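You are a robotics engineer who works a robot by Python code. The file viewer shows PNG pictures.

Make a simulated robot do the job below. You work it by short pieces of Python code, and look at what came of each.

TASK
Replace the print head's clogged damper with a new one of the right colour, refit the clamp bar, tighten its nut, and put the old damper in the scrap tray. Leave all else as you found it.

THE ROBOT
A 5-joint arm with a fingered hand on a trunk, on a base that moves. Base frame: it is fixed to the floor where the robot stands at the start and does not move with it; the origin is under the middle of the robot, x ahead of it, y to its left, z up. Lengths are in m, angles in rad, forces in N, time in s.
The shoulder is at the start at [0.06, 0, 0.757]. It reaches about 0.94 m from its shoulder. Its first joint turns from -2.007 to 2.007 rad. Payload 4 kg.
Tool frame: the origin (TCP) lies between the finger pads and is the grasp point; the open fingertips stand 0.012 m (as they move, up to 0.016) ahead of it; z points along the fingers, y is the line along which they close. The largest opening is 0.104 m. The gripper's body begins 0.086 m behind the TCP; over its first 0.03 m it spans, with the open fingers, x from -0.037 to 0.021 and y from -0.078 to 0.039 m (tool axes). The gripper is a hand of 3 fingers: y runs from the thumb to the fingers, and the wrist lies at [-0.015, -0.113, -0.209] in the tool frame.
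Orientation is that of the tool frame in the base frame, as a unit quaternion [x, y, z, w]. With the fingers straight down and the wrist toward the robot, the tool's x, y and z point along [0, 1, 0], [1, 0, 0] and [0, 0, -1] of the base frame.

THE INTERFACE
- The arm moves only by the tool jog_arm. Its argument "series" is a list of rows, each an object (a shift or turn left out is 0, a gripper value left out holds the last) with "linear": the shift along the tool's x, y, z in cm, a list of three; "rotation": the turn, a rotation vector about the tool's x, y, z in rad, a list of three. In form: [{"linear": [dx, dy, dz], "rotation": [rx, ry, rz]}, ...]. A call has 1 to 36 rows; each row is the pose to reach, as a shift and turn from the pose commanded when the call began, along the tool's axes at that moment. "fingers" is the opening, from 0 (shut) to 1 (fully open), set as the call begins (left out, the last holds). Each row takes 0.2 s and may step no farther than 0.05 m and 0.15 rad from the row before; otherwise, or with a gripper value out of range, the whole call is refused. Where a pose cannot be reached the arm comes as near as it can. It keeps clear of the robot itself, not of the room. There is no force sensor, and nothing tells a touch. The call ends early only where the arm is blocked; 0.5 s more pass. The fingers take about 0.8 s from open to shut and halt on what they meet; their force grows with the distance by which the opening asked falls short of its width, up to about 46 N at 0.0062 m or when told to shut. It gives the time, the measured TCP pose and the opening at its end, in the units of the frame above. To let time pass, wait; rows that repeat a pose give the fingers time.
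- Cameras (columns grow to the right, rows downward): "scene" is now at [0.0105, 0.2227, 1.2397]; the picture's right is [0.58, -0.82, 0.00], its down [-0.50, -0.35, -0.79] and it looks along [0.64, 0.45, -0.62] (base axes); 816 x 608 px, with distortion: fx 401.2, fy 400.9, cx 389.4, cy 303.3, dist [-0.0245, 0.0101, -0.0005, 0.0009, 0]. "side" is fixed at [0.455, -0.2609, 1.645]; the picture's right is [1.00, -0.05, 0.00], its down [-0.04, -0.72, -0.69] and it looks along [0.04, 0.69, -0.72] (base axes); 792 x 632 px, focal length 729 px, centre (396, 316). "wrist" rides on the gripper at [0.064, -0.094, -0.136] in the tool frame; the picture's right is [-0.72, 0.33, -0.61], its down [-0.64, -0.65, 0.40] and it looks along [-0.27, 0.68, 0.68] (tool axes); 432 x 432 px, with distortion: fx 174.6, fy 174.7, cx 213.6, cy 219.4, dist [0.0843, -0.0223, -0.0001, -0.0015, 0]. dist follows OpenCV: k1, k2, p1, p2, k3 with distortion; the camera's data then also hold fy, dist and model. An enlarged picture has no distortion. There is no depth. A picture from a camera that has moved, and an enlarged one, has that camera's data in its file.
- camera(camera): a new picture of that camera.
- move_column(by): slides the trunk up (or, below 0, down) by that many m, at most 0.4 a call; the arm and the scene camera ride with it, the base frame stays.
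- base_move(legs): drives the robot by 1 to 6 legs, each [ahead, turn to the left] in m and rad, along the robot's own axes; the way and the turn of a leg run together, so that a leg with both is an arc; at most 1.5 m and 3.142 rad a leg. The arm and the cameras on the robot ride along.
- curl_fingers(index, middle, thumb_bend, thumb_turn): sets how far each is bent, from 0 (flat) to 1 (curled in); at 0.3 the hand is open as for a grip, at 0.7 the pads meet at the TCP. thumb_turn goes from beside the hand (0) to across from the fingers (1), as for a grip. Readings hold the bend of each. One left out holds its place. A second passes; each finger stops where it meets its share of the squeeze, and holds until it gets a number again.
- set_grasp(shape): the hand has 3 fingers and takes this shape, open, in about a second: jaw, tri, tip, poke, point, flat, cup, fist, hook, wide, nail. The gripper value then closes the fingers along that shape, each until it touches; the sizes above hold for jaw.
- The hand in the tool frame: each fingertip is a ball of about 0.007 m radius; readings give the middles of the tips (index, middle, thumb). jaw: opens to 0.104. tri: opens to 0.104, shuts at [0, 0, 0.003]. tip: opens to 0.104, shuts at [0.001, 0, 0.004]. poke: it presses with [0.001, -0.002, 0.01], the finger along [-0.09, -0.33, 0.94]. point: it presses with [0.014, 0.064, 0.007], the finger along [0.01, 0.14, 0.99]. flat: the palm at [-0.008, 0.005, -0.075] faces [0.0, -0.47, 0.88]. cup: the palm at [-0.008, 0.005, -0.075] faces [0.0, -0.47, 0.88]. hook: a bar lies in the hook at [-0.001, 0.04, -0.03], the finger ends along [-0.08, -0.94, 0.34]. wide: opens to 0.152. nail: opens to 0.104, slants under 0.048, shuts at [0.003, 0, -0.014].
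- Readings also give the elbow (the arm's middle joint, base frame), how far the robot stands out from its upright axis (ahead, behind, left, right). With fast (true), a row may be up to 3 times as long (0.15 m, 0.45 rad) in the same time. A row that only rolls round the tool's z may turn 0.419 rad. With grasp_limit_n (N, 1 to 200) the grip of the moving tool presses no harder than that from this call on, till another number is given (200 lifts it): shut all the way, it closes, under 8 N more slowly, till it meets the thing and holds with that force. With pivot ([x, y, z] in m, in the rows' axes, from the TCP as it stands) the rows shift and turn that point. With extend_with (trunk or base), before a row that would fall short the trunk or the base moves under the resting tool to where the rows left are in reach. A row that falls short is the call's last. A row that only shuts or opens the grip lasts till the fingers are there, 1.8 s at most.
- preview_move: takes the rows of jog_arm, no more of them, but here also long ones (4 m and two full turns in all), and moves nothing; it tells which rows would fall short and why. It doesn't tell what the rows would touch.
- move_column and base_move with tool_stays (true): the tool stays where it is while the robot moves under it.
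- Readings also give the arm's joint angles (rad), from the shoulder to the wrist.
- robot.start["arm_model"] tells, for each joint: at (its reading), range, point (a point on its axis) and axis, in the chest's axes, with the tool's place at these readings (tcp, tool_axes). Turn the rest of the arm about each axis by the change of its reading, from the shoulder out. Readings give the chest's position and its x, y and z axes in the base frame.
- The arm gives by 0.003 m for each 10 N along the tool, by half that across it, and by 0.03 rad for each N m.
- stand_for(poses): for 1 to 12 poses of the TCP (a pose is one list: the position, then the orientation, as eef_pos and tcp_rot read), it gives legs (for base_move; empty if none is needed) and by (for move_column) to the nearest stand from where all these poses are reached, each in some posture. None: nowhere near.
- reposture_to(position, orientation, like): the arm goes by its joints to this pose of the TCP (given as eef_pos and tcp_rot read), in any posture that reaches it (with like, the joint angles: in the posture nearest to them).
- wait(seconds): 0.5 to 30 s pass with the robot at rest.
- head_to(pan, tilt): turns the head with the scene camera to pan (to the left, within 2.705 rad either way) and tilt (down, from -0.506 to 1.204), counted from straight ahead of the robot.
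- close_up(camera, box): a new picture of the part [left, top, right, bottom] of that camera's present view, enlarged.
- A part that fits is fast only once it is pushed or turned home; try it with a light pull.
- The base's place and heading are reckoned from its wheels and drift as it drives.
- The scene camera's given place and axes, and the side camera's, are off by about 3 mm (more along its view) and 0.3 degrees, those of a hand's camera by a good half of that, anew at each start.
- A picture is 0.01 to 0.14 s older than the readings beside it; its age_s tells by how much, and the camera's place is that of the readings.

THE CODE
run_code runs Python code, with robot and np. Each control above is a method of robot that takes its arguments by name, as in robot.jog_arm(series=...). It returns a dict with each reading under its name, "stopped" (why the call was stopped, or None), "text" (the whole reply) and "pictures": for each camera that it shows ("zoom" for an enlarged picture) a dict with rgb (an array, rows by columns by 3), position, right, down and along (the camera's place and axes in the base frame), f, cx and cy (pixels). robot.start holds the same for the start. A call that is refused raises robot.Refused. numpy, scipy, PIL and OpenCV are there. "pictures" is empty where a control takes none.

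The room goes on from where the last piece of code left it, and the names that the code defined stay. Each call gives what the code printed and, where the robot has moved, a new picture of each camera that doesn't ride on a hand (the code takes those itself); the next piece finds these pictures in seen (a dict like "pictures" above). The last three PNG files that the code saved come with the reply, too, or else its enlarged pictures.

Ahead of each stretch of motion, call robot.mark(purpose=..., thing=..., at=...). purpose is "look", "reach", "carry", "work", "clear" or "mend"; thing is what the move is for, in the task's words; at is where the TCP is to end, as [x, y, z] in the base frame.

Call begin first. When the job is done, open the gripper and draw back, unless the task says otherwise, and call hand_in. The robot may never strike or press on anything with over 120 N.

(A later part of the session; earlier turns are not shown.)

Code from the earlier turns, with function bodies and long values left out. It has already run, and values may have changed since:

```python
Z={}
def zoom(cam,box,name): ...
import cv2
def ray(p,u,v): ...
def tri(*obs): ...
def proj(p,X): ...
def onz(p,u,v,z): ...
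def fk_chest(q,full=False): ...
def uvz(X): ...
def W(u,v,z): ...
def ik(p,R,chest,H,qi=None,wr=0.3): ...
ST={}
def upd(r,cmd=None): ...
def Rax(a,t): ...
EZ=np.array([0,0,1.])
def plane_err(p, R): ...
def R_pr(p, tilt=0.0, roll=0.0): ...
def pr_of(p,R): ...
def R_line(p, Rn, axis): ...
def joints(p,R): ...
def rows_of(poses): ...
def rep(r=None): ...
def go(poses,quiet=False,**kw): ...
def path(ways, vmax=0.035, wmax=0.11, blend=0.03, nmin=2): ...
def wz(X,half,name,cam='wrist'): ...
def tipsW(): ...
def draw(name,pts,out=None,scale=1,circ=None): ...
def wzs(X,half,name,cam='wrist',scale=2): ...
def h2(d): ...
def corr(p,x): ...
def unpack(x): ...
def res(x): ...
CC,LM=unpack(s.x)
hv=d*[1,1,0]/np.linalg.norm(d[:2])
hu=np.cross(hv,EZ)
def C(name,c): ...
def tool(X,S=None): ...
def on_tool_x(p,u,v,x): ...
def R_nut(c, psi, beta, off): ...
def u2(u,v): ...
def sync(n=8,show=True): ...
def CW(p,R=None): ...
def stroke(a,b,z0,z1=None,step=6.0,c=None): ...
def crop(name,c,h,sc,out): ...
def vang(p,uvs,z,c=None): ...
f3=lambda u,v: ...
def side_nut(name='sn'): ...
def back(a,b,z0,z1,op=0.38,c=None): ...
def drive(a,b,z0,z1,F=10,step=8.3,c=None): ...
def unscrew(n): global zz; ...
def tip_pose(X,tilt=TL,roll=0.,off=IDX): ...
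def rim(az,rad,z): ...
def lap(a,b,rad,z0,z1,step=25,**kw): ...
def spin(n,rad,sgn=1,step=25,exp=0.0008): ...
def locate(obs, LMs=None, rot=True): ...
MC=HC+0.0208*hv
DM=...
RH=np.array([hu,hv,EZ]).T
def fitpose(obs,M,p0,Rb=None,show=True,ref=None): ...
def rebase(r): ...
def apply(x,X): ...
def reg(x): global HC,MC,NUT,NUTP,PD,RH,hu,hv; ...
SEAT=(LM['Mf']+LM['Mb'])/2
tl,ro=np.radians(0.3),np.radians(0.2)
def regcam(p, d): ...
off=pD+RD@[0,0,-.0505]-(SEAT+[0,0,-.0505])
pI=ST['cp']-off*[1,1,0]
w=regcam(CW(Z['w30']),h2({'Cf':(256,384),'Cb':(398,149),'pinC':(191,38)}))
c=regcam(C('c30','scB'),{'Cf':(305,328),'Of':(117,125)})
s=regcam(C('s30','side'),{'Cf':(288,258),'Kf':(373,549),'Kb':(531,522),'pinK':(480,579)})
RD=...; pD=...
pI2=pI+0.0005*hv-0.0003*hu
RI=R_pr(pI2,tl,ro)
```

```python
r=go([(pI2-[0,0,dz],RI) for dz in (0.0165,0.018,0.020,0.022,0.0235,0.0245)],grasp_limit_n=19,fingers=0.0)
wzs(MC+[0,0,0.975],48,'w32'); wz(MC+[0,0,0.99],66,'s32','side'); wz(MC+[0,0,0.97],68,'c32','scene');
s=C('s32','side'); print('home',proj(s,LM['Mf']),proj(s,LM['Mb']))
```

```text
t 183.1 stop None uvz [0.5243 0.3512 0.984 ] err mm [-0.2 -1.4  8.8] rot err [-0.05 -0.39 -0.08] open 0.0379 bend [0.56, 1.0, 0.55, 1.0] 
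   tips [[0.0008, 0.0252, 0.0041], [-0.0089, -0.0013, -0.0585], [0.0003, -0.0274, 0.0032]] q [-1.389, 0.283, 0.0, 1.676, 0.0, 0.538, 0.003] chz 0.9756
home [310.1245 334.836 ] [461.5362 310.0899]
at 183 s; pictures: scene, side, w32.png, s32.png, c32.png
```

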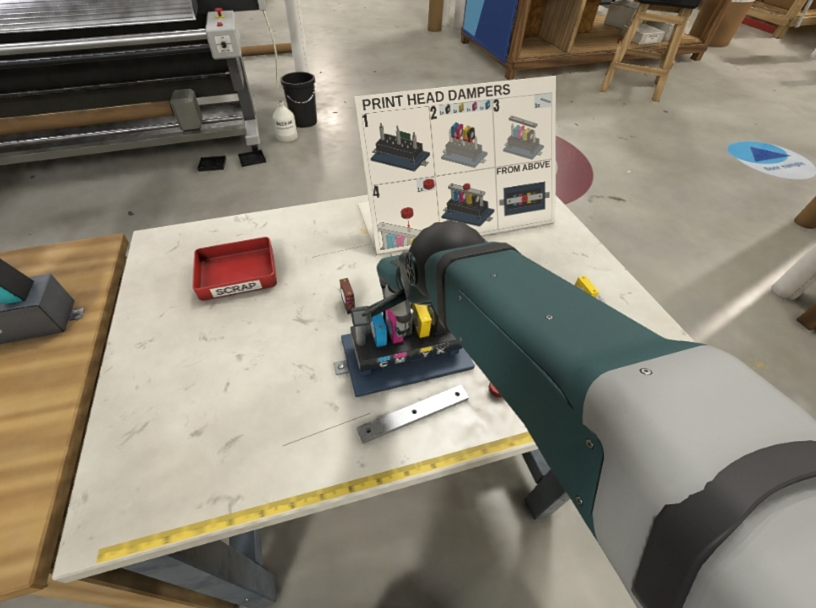

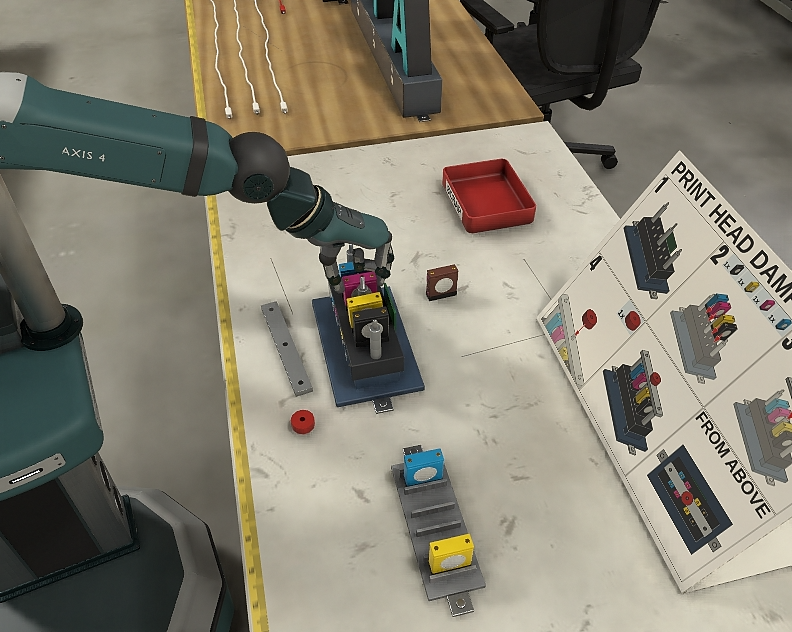

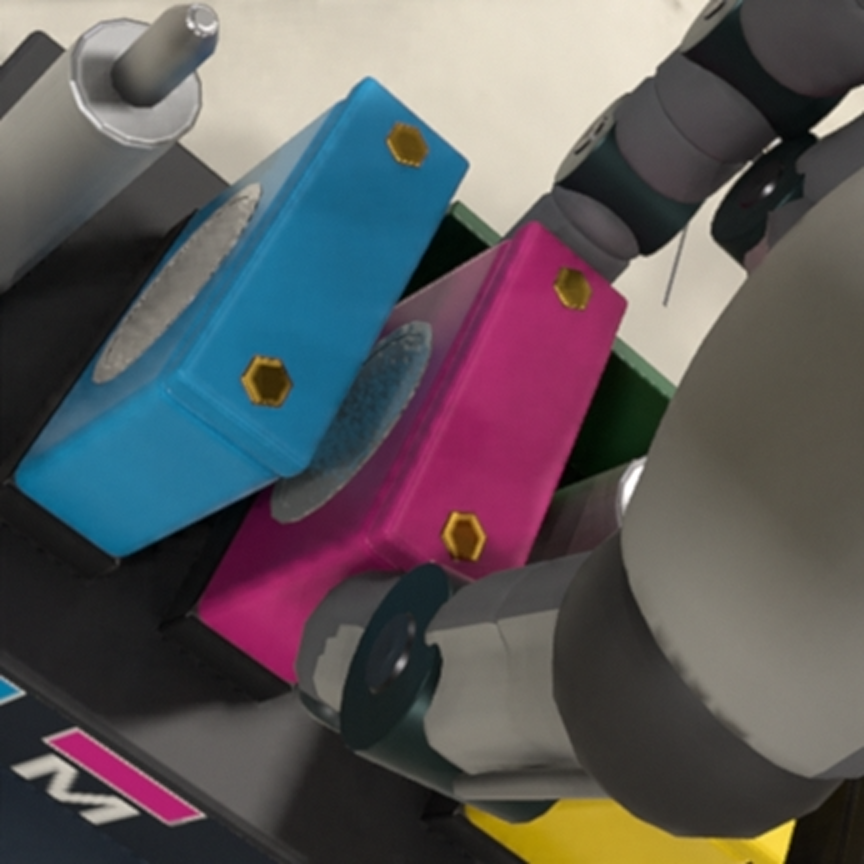

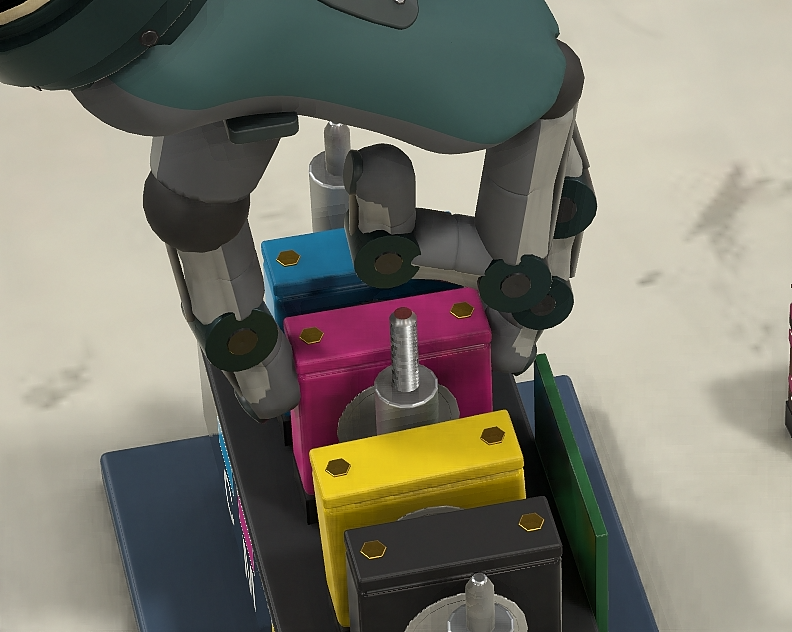

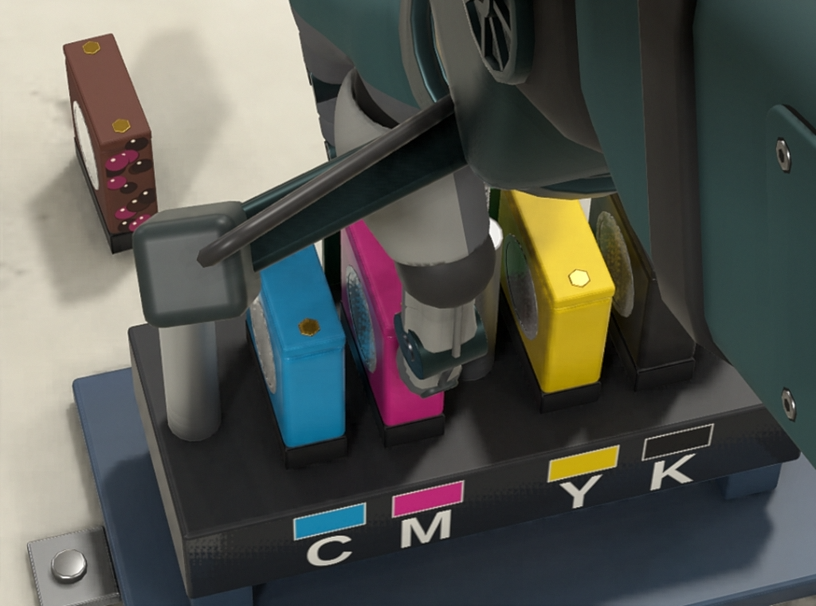

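```python
def screws(name,keys,show=True):
    # centroids of the brass screws near their home places in a side picture
    p=Z[name]; s=corr(p,CC['side']); im=cv2.cvtColor(p['rgb'],cv2.COLOR_RGB2HSV).astype(int); out={}
    for k in keys:
        c0=proj(s,LM[k]); x0,y0=int(c0[0])-26,int(c0[1])-22; sub=im[y0:y0+44,x0:x0+52]
        m=((sub[...,0]>12)&(sub[...,0]<32)&(sub[...,1]>120)&(sub[...,2]<130)).astype(np.uint8)
        m=cv2.morphologyEx(m,cv2.MORPH_OPEN,np.ones((5,5))); n,lab,st,ce=cv2.connectedComponentsWithStats(m)
        if n>1:
            i=1+np.argmax(st[1:,4]); out[k]=(np.array([x0,y0])+ce[i]-c0).round(1).tolist()+[int(st[i,4])]
    if show: print(name,out)
    return out
for n in ('M_ref_side','s32'): screws(n,['Cf','Cb','Mf','Mb','Yf','Yb','Kf','Kb'])
r=go([(pI2-[0,0,dz],RI) for dz in (0.026,0.027)]); wz(MC+[0,0,0.99],66,'s33','side'); screws('s33',['Mf','Mb'])
robot.mark(purpose='work',thing='new magenta damper: light pull',at=(pI2-[0,0,0.0125]).tolist())
r=go([(pI2-[0,0,dz],RI) for dz in (0.022,0.017,0.014,0.0128)]); wz(MC+[0,0,0.99],66,'s34','side'); screws('s34',['Mf','Mb']);
```

```text
M_ref_side {'Cf': [0.5, -0.5, 206], 'Cb': [-0.4, -1.0, 206], 'Mf': [0.4, -1.4, 244], 'Mb': [-0.2, -1.7, 244], 'Yf': [-11.1, 1.2, 268], 'Yb': [-11.5, -3.7, 269], 'Kf': [-0.2, -1.3, 271], 'Kb': [-0.4, -1.3, 266]}
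s32 {'Cf': [0.4, -0.6, 208], 'Mf': [0.8, -0.2, 222], 'Mb': [0.1, -0.9, 216], 'Yf': [-11.1, 1.2, 267], 'Yb': [-11.5, -3.8, 271], 'Kf': [-0.1, -1.3, 270], 'Kb': [-0.4, -1.2, 265]}
t 183.6 stop None uvz [0.5243 0.3511 0.9836] err mm [-0.2 -1.6 10.9] rot err [ 0.03 -0.48 -0.17] open 0.0379 bend [0.56, 1.0, 0.55, 1.0] 
   tips [[0.0008, 0.0252, 0.0041], [-0.0089, -0.0013, -0.0585], [0.0003, -0.0274, 0.0032]] q [-1.389, 0.283, 0.0, 1.677, 0.0, 0.534, 0.003] chz 0.9756
s33 {'Mf': [0.8, 0.1, 220], 'Mb': [0.4, -0.5, 220]}
t 184.7 stop None uvz [0.5255 0.3514 0.9854] err mm [ 1.  -1.3 -1.5] rot err [-0.09  0.02 -0.17] open 0.037 bend [0.56, 1.0, 0.55, 1.0] 
   tips [[0.0008, 0.0252, 0.0041], [-0.0089, -0.0013, -0.0585], [0.0003, -0.0274, 0.0032]] q [-1.391, 0.279, 0.0, 1.67, 0.0, 0.553, 0.003] chz 0.9762
s34 {'Mf': [0.4, -1.3, 227], 'Mb': [-0.4, -1.9, 213]}
at 185 s; pictures: scene, side, s33.png, s34.png
```

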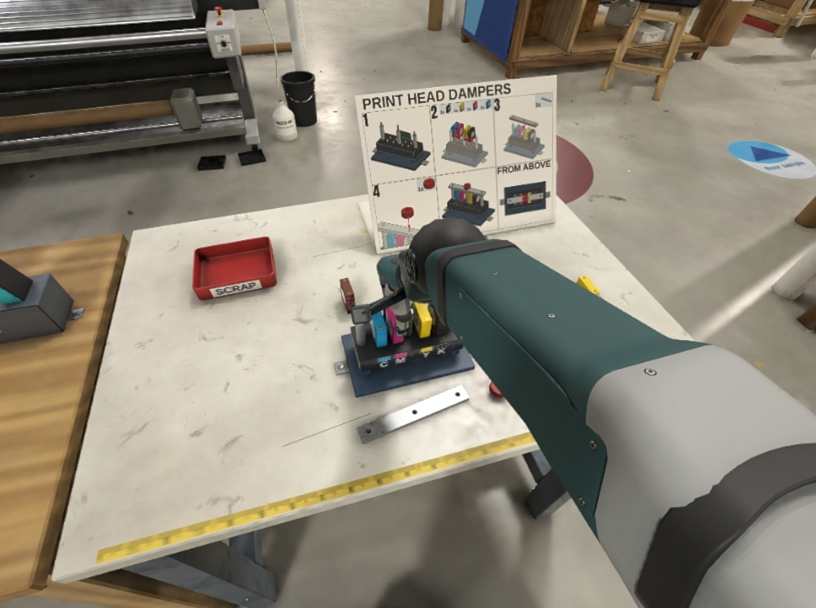

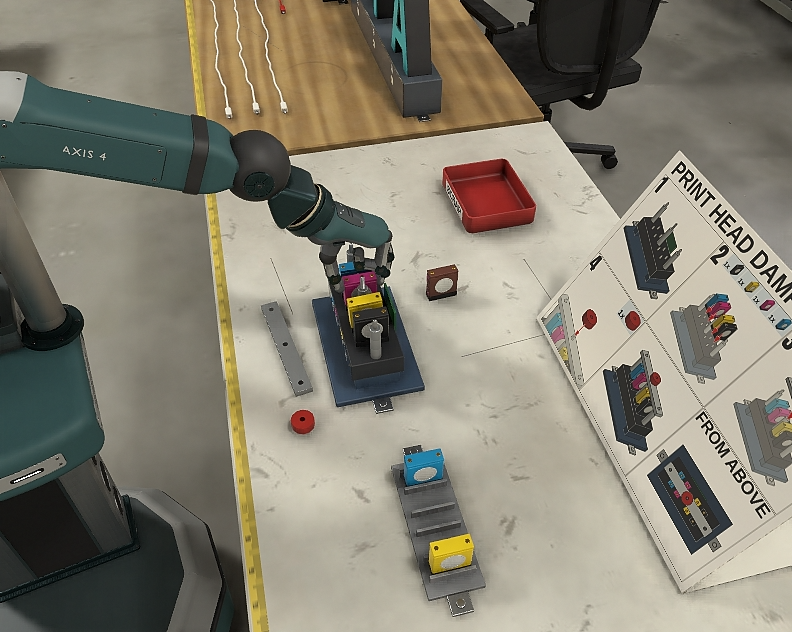

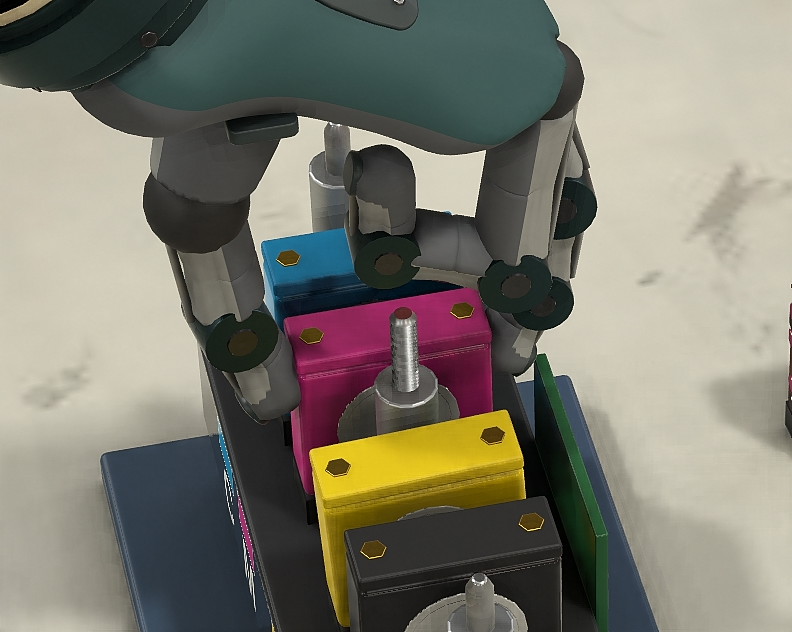

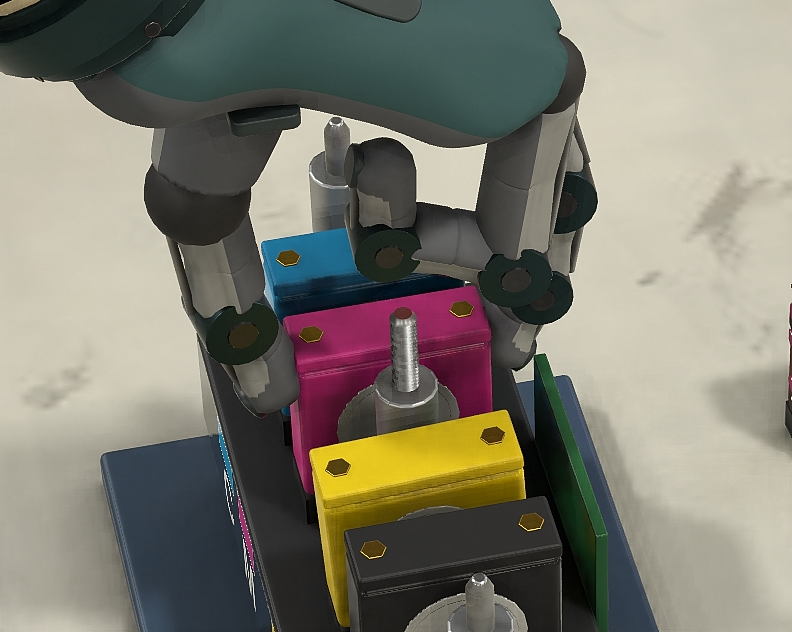

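```python
r=go([(pI2-[0,0,0.0113],RI)]); wz(MC+[0,0,0.99],66,'s35','side'); screws('s35',['Mf','Mb'])
robot.mark(purpose='clear',thing='new magenta damper',at=(pI2+[0,0,0.003]).tolist())
r=go([(pI2-[0,0,0.014],RI)]*2,fingers=0.6,quiet=True)
YC=(LM['Yf']+LM['Yb'])/2
pY=YC-0.0018*hu+[0,0,-0.0035]+0.0005*hv; RY,t=R_line(pY,np.array([hv,hu,-EZ]).T,hu); tlY,roY=pr_of(pY,RY); print(np.degrees([t,tlY,roY]))
robot.mark(purpose='mend',thing='yellow damper: set upright again',at=pY.tolist())
ps=path([(pI2+[0,0,0.008],tl,ro),(pY+[0,0,0.018],tlY,roY),(pY,tlY,roY)],vmax=0.014,blend=0.012)
r=go(ps); print([uvz(t-YC) for t in tipsW()])
wzs(YC-[0,0,0.015],55,'w36'); wz(MC+[0,0,0.99],66,'s36','side'); screws('s36',['Mf','Mb','Yf','Yb']);
```

```text
t 185.0 stop None uvz [0.5255 0.3519 0.9859] err mm [ 1.  -0.8 -2.5] rot err [-0.    0.1  -0.17] open 0.0368 bend [0.56, 1.0, 0.55, 1.0] 
   tips [[0.0014, 0.0239, 0.0037], [-0.0089, -0.0013, -0.0585], [0.0003, -0.0274, 0.0032]] q [-1.391, 0.278, 0.0, 1.669, 0.0, 0.553, 0.003] chz 0.9763
s35 {'Mf': [-0.3, -4.3, 218], 'Mb': [-1.2, -4.9, 207]}
[-2.541  -0.0747 -4.2173]
t 187.7 stop None uvz [0.5213 0.3111 0.9901] err mm [-0.2  0.   1.7] rot err [-0.04  0.24 -0.06] open 0.0656 bend [0.46, 0.93, 0.44, 1.0] 
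   tips [[0.0, 0.0381, 0.004], [-0.0088, -0.004, -0.0479], [0.0, -0.0395, 0.003]] q [-1.325, 0.271, 0.0, 1.67, 0.0, 0.557, -0.073] chz 0.9764
[array([ 0.0361,  0.0002, -0.006 ]), array([-0.0058, -0.0061,  0.0464]), array([-0.0415,  0.0006, -0.0047])]
s36 {'Mf': [-0.2, -4.9, 211], 'Mb': [-1.0, -5.1, 200], 'Yf': [-11.1, 1.1, 271], 'Yb': [-11.4, -3.8, 270]}
at 188 s; pictures: scene, side, s35.png, w36.png, s36.png
```

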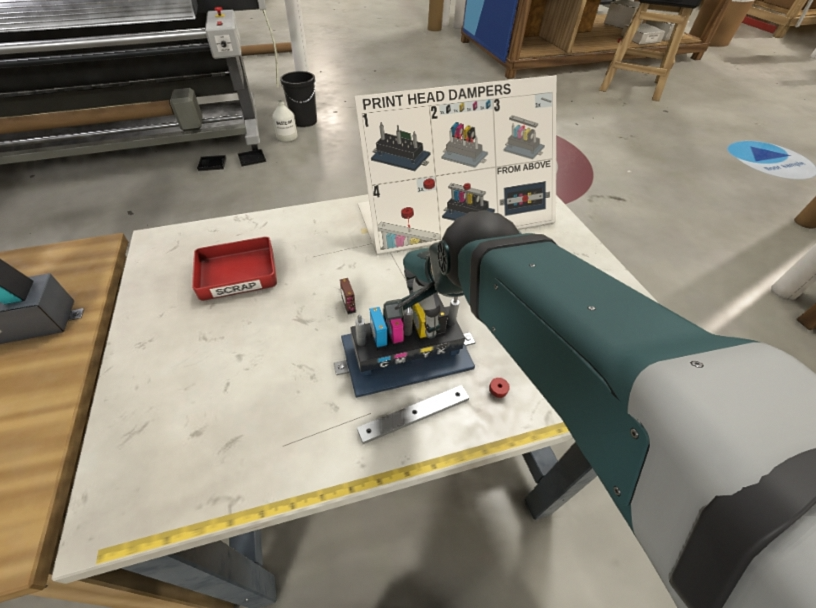

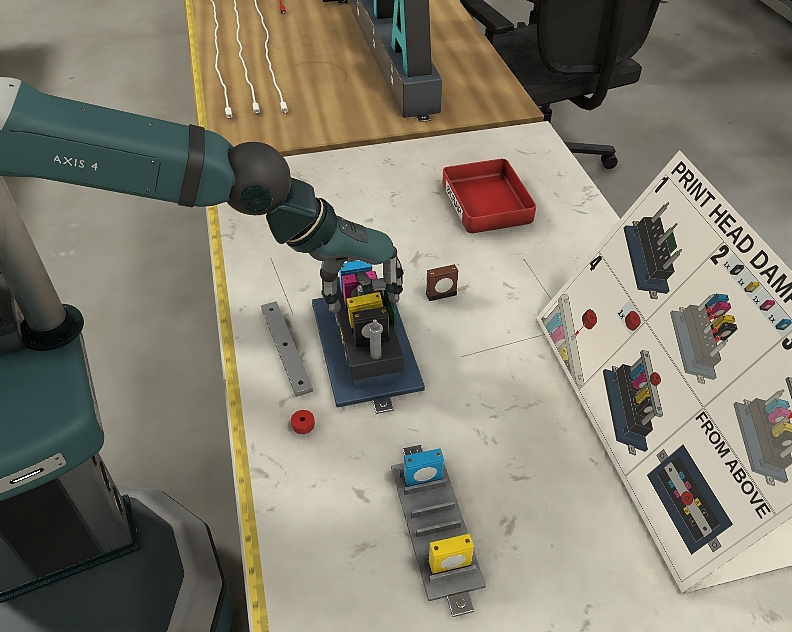

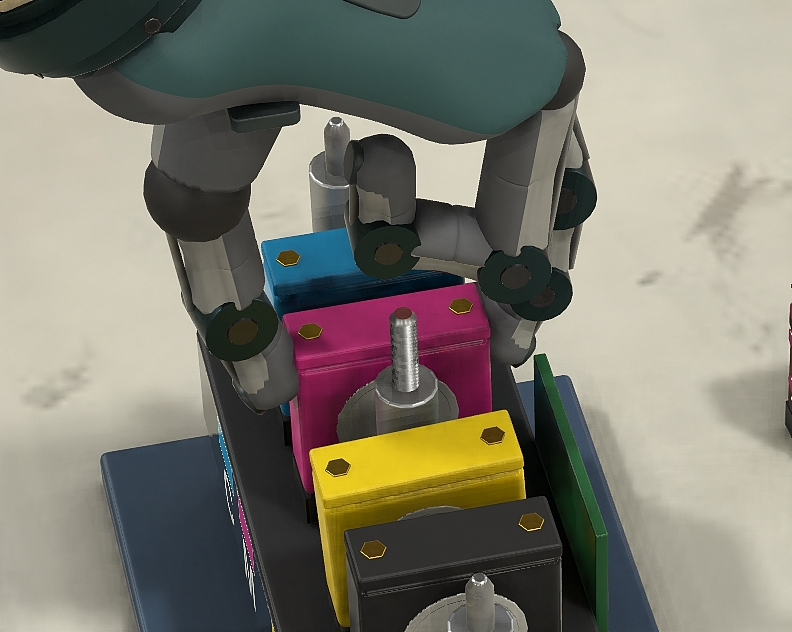

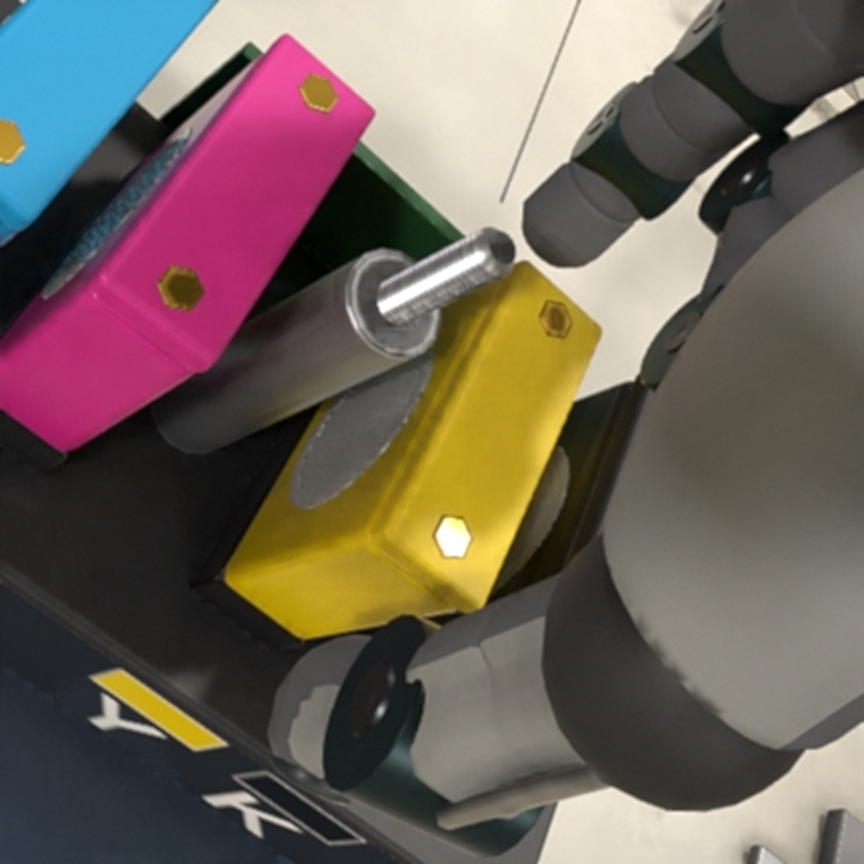

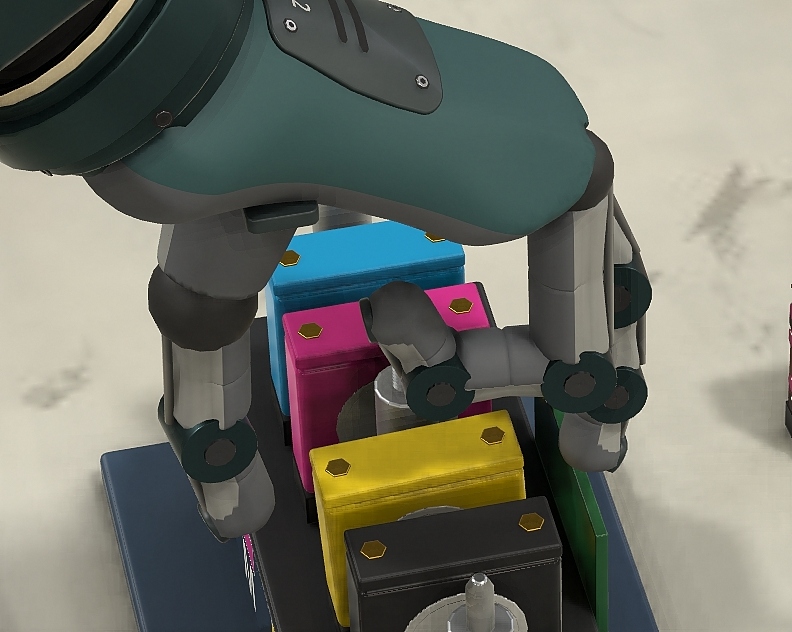

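```python
w=regcam(CW(Z['w36']),h2({'Cf':(4,141),'stud':(499,246)}))
s=C('s36','side')
for k,a,b in [('Mf',(180,287),(310,330)),('Mb',(318,93),(460.6,305)),('Yf',(452,537),(338,467)),('Yb',(555,319),(492.5,435))]:
    X,e=tri((w,*u2(*a)),(s,*b)); print(k,(1000*RH.T@(X-LM[k])).round(1),e)
pY1=pY+[0,0,-0.0015]
r=go([(pY1,RY)]*4,fingers=0.0,grasp_limit_n=16)
wz(MC+[0,0,0.99],66,'s37','side'); screws('s37',['Mf','Mb','Yf','Yb'])
r=go([(pY1+du*hu-[0,0,dz],RY) for du,dz in ((0.001,0.001),(0.002,0.003),(0.003,0.005),(0.0035,0.0065))])
wz(MC+[0,0,0.99],66,'s38','side'); screws('s38',['Mf','Mb','Yf','Yb']);
```

```text
cam shift [-2.3  1.2  0.7] res 0.7
Mf [ 0.2  1.9 -0.5] [0.0002, 0.0002]
Mb [ 0.1  1.8 -0.4] [0.0002, 0.0002]
Yf [-2.5  0.3 -0.6] [0.0004, 0.0004]
Yb [-2.5  0.1  1.1] [0.0003, 0.0003]
t 189.0 stop None uvz [0.5235 0.3111 0.9871] err mm [2.  0.  0.2] rot err [-0.04  0.24 -0.06] open 0.0387 bend [0.54, 0.93, 0.54, 1.0] 
   tips [[-0.0004, 0.0266, 0.0054], [-0.0088, -0.004, -0.0479], [0.0, -0.0297, 0.0028]] q [-1.325, 0.272, 0.0, 1.674, 0.0, 0.552, -0.073] chz 0.9764
s37 {'Mf': [-0.2, -4.9, 211], 'Mb': [-1.0, -5.1, 198], 'Yf': [-11.1, 1.2, 276], 'Yb': [-11.4, -3.8, 274]}
t 190.2 stop None uvz [0.5252 0.3113 0.9845] err mm [0.3 0.2 4.1] rot err [ 0.03  0.15 -0.06] open 0.0385 bend [0.57, 1.0, 0.55, 1.0] 
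   tips [[0.0014, 0.0232, 0.0038], [-0.0089, -0.0038, -0.0571], [0.0, -0.0297, 0.0028]] q [-1.325, 0.283, 0.0, 1.667, 0.0, 0.548, -0.073] chz 0.9761
s38 {'Mf': [-0.2, -4.9, 211], 'Mb': [-1.0, -5.1, 198], 'Yf': [-11.9, 1.3, 364], 'Yb': [-9.7, -3.1, 269]}
at 190 s; pictures: scene, side, s37.png, s38.png
```

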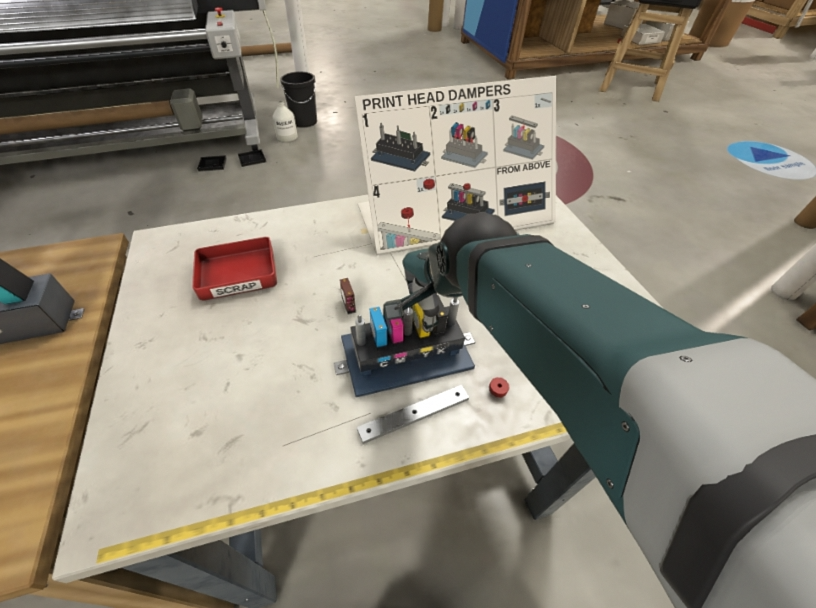

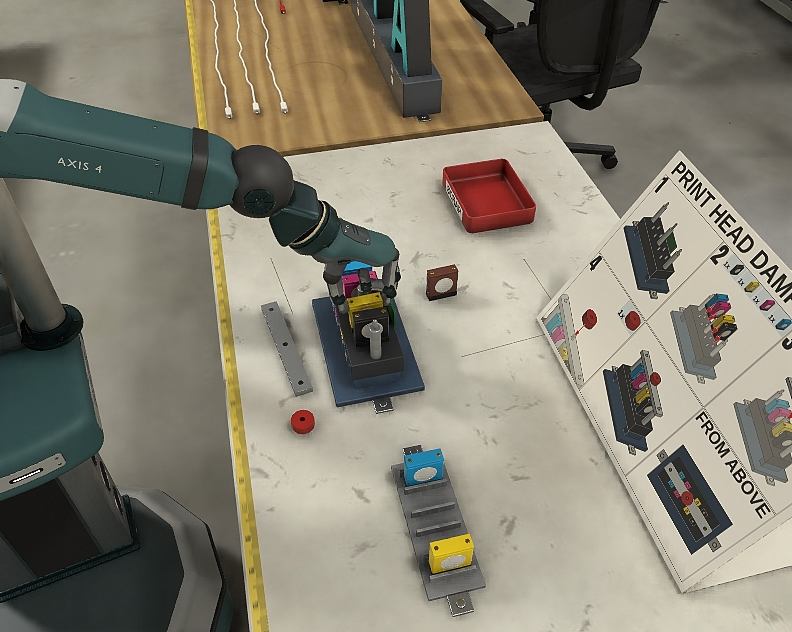

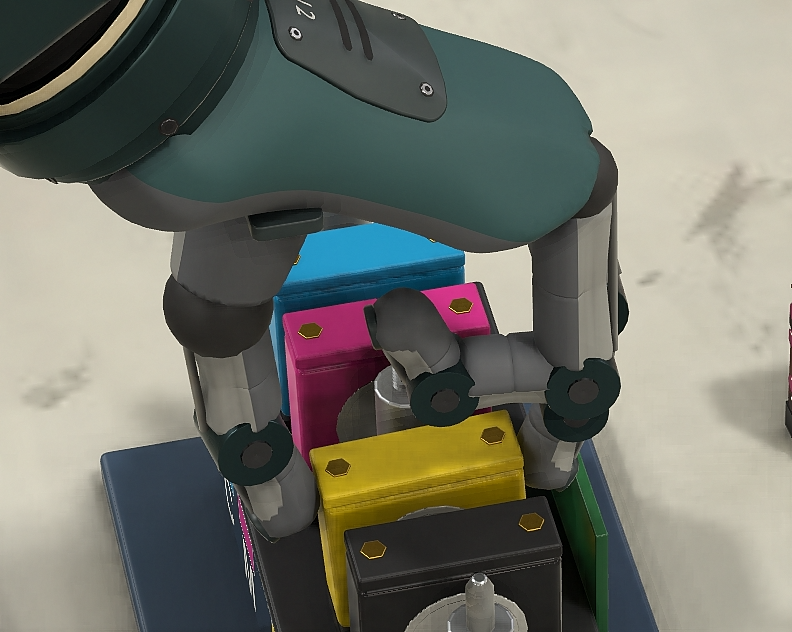

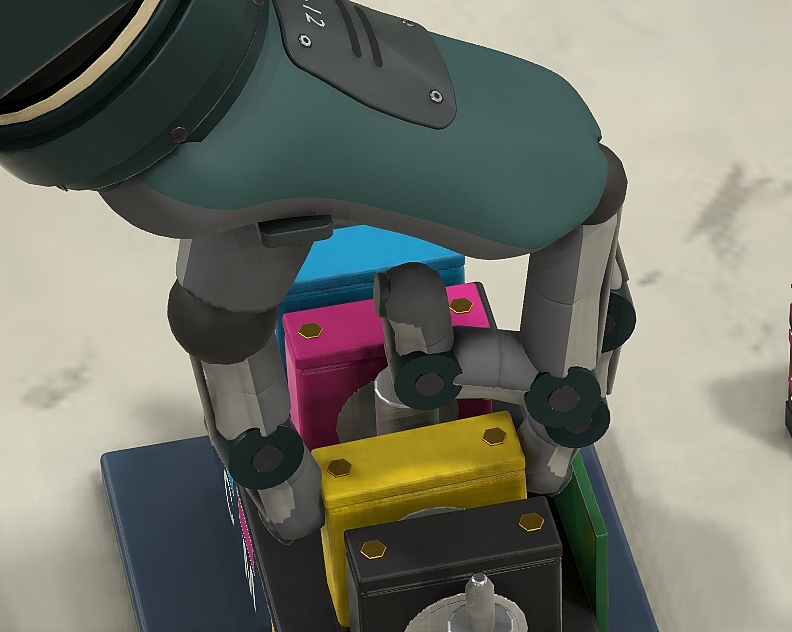

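```python
r=go([(pY1+du*hu-[0,0,dz],RY) for du,dz in ((0.0045,0.0072),(0.0055,0.008),(0.0065,0.0085))])
wz(MC+[0,0,0.99],66,'s39','side'); screws('s39',['Mf','Mb','Yf','Yb']);
```

```text
t 191.1 stop None uvz [0.5262 0.3104 0.9836] err mm [-1.8 -0.7  5.2] rot err [ 0.05  0.31 -0.15] open 0.0384 bend [0.58, 1.0, 0.55, 1.0] 
   tips [[0.0014, 0.0232, 0.0038], [-0.0091, -0.0025, -0.0587], [0.0, -0.0297, 0.0028]] q [-1.325, 0.293, 0.0, 1.655, 0.0, 0.553, -0.073] chz 0.9761
s39 {'Mf': [-0.2, -4.9, 211], 'Mb': [3.7, -5.0, 82], 'Yf': [-8.9, 0.2, 492], 'Yb': [-2.5, -0.3, 270]}
at 191 s; pictures: scene, side, s39.png
```

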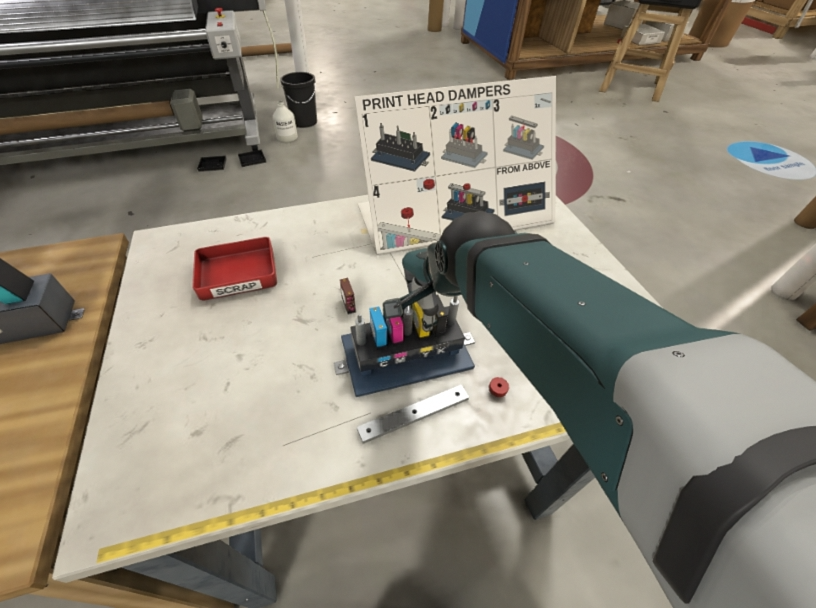

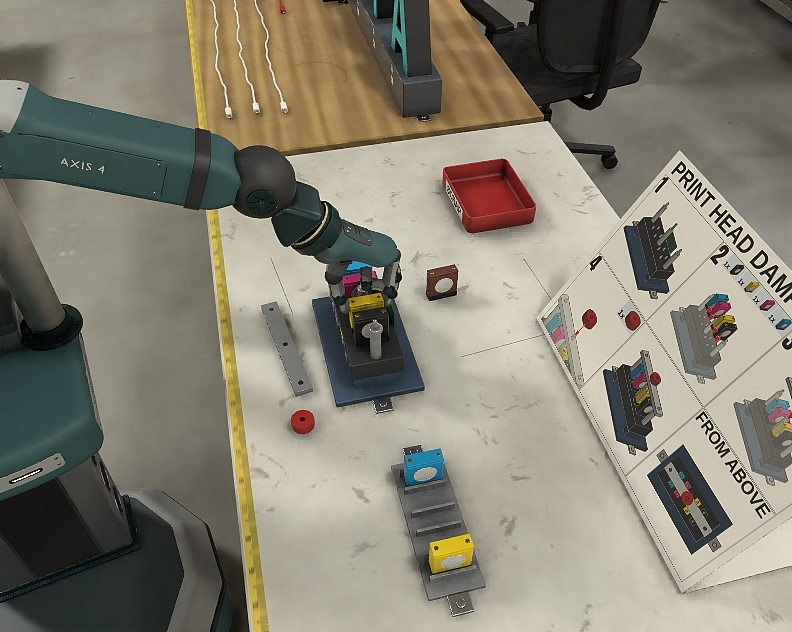

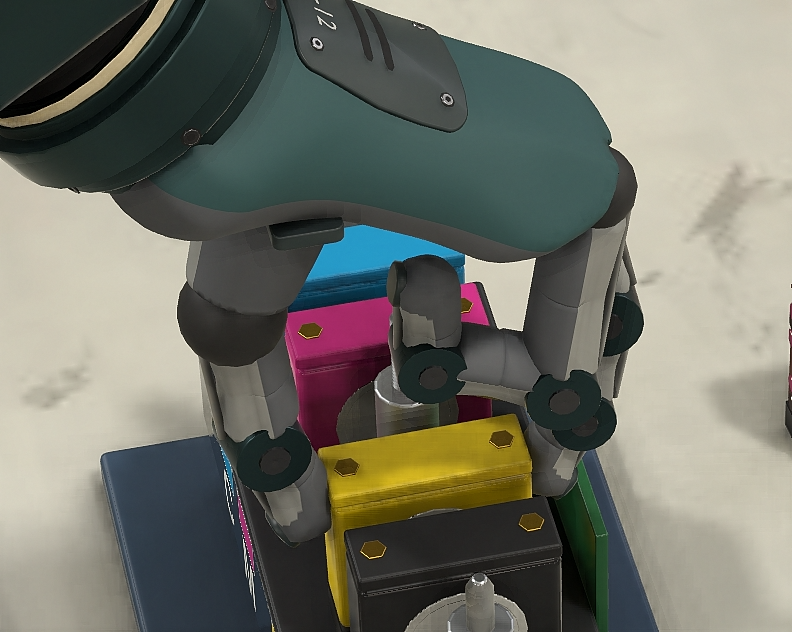

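```python
r=go([(pY1+0.0072*hu-[0,0,0.009],RY),(pY1+0.0072*hu-[0,0,0.009],RY),(pY1+0.0055*hu-[0,0,0.005],RY)])
r=go([(pY1+0.004*hu-[0,0,0.003],RY)]*2,fingers=0.6,quiet=True)
pM=SEAT+[0,0,-0.0035]+0.0012*hv+0.0005*hu; RM,t=R_line(pM,np.array([hv,hu,-EZ]).T,hu); tlM,roM=pr_of(pM,RM)
robot.mark(purpose='mend',thing='new magenta damper: set upright and press home',at=pM.tolist())
ps=path([(pY+[0,0,0.018],tlY,roY),(pM+[0,0,0.018],tlM,roM),(pM,tlM,roM)],vmax=0.014,blend=0.012)
r=go(ps); print([uvz(t-SEAT) for t in tipsW()])
wzs(MC+[0,0,0.975],48,'w40'); wz(MC+[0,0,0.99],66,'s40','side'); screws('s40',['Cf','Mf','Mb','Yf','Yb','Kf','Kb']);wz(MC+[0,0,0.97],68,'c40','scene');
```

```text
t 192.1 stop None uvz [0.5262 0.3104 0.9841] err mm [-0.8 -0.7  2.2] rot err [-0.03  0.4  -0.06] open 0.0375 bend [0.57, 1.0, 0.55, 1.0] 
   tips [[0.0004, 0.0227, 0.0039], [-0.0092, -0.0016, -0.0591], [0.0, -0.0297, 0.0028]] q [-1.325, 0.29, 0.0, 1.655, 0.0, 0.557, -0.073] chz 0.9759
t 194.8 stop None uvz [0.5236 0.3539 0.9878] err mm [-0.3  0.5 -0.6] rot err [-0.08  0.13  0.02] open 0.0641 bend [0.45, 0.93, 0.46, 1.0] 
   tips [[-0.0002, 0.0387, 0.0037], [-0.0095, -0.004, -0.0475], [0.0005, -0.039, 0.0033]] q [-1.393, 0.272, 0.0, 1.672, 0.0, 0.553, 0.01] chz 0.9758
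[array([ 0.0389,  0.0014, -0.0079]), array([-0.0038, -0.0081,  0.0433]), array([-0.0388,  0.0023, -0.0073])]
s40 {'Cf': [0.4, -0.6, 208], 'Mf': [-0.2, -4.9, 210], 'Mb': [-1.1, -5.2, 213], 'Yf': [-0.3, 0.2, 267], 'Yb': [-0.5, 0.3, 267], 'Kf': [-0.2, -1.3, 271], 'Kb': [-0.4, -1.2, 265]}
at 195 s; pictures: scene, side, w40.png, s40.png, c40.png
```

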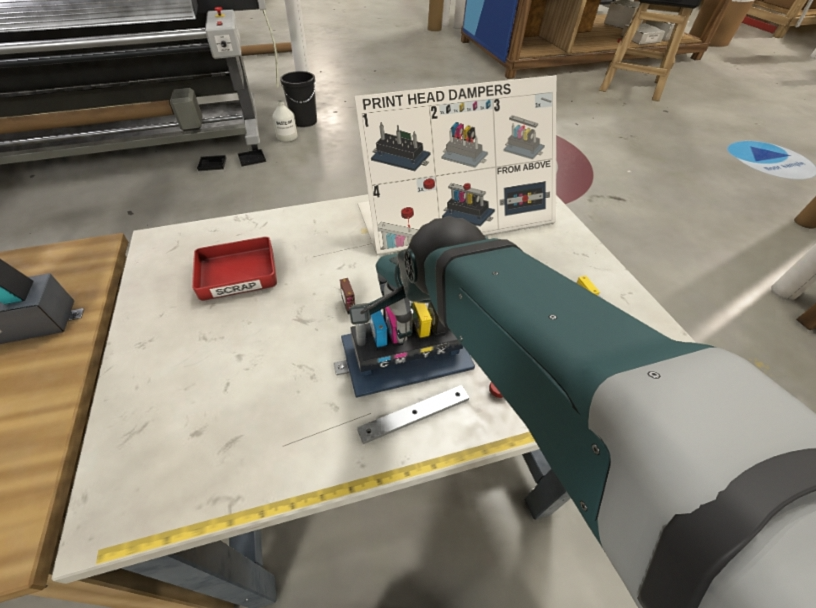

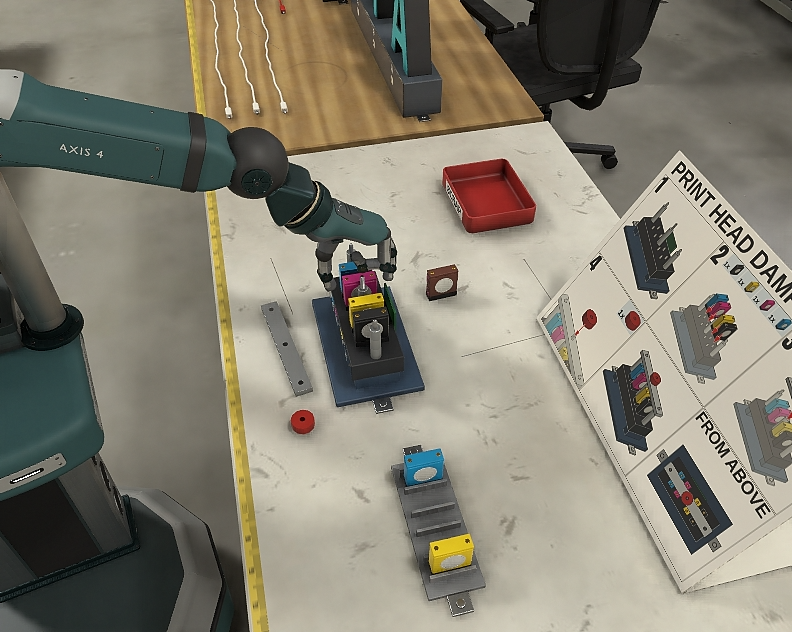

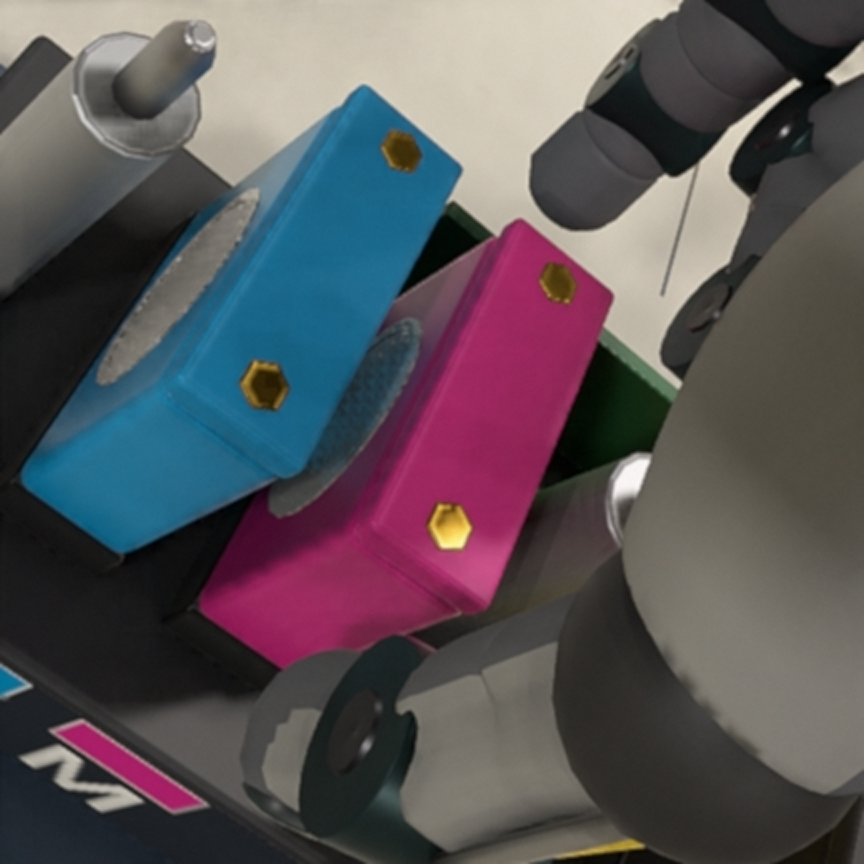

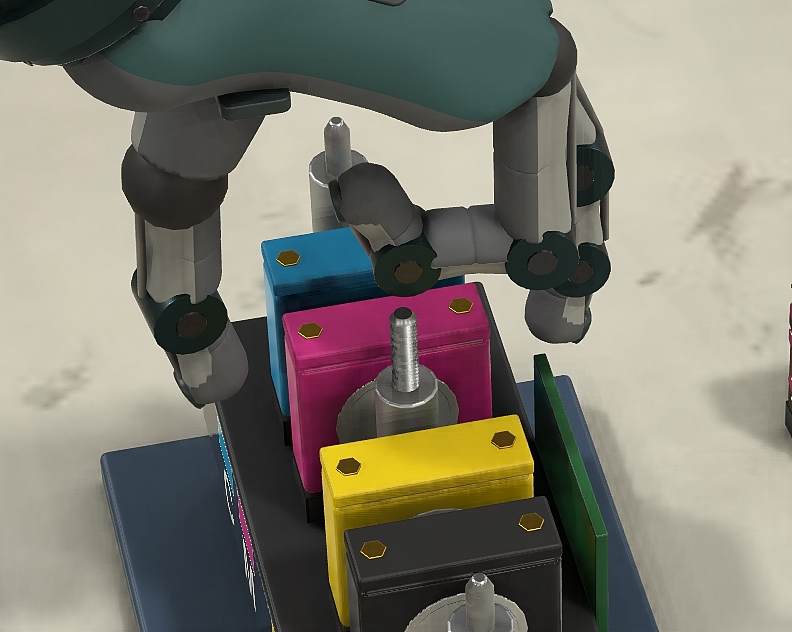

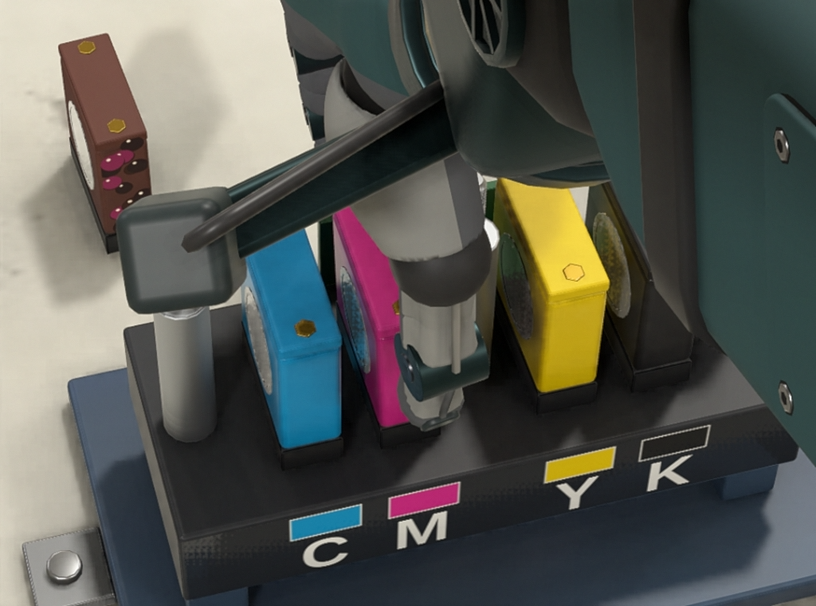

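```python
pM1=pM-0.0005*hv
r=go([(pM1,RM)]*5,fingers=0.0,grasp_limit_n=17,quiet=True)
r=go([(pM1-dv*hv-[0,0,dz],R_pr(pM1-dv*hv,tlM,roM)) for dv,dz in ((0.0005,0.002),(0.001,0.004),(0.0015,0.006),(0.002,0.008))])
wz(MC+[0,0,0.99],66,'s41','side'); screws('s41',['Mf','Mb','Yf','Yb']);
```

```text
t 198.0 stop None uvz [0.5246 0.3514 0.9861] err mm [0.7 0.5 5.7] rot err [-0.04 -0.28  0.1 ] open 0.038 bend [0.56, 1.0, 0.55, 1.0] 
   tips [[0.0016, 0.0253, 0.0037], [-0.0097, -0.0031, -0.0577], [0.0006, -0.0282, 0.0034]] q [-1.389, 0.278, 0.0, 1.674, 0.0, 0.543, 0.009] chz 0.9758
s41 {'Mf': [0.8, 2.2, 233], 'Mb': [0.0, 1.0, 222], 'Yf': [-0.3, 0.2, 267], 'Yb': [-0.5, 0.3, 269]}
at 198 s; pictures: scene, side, s41.png
```

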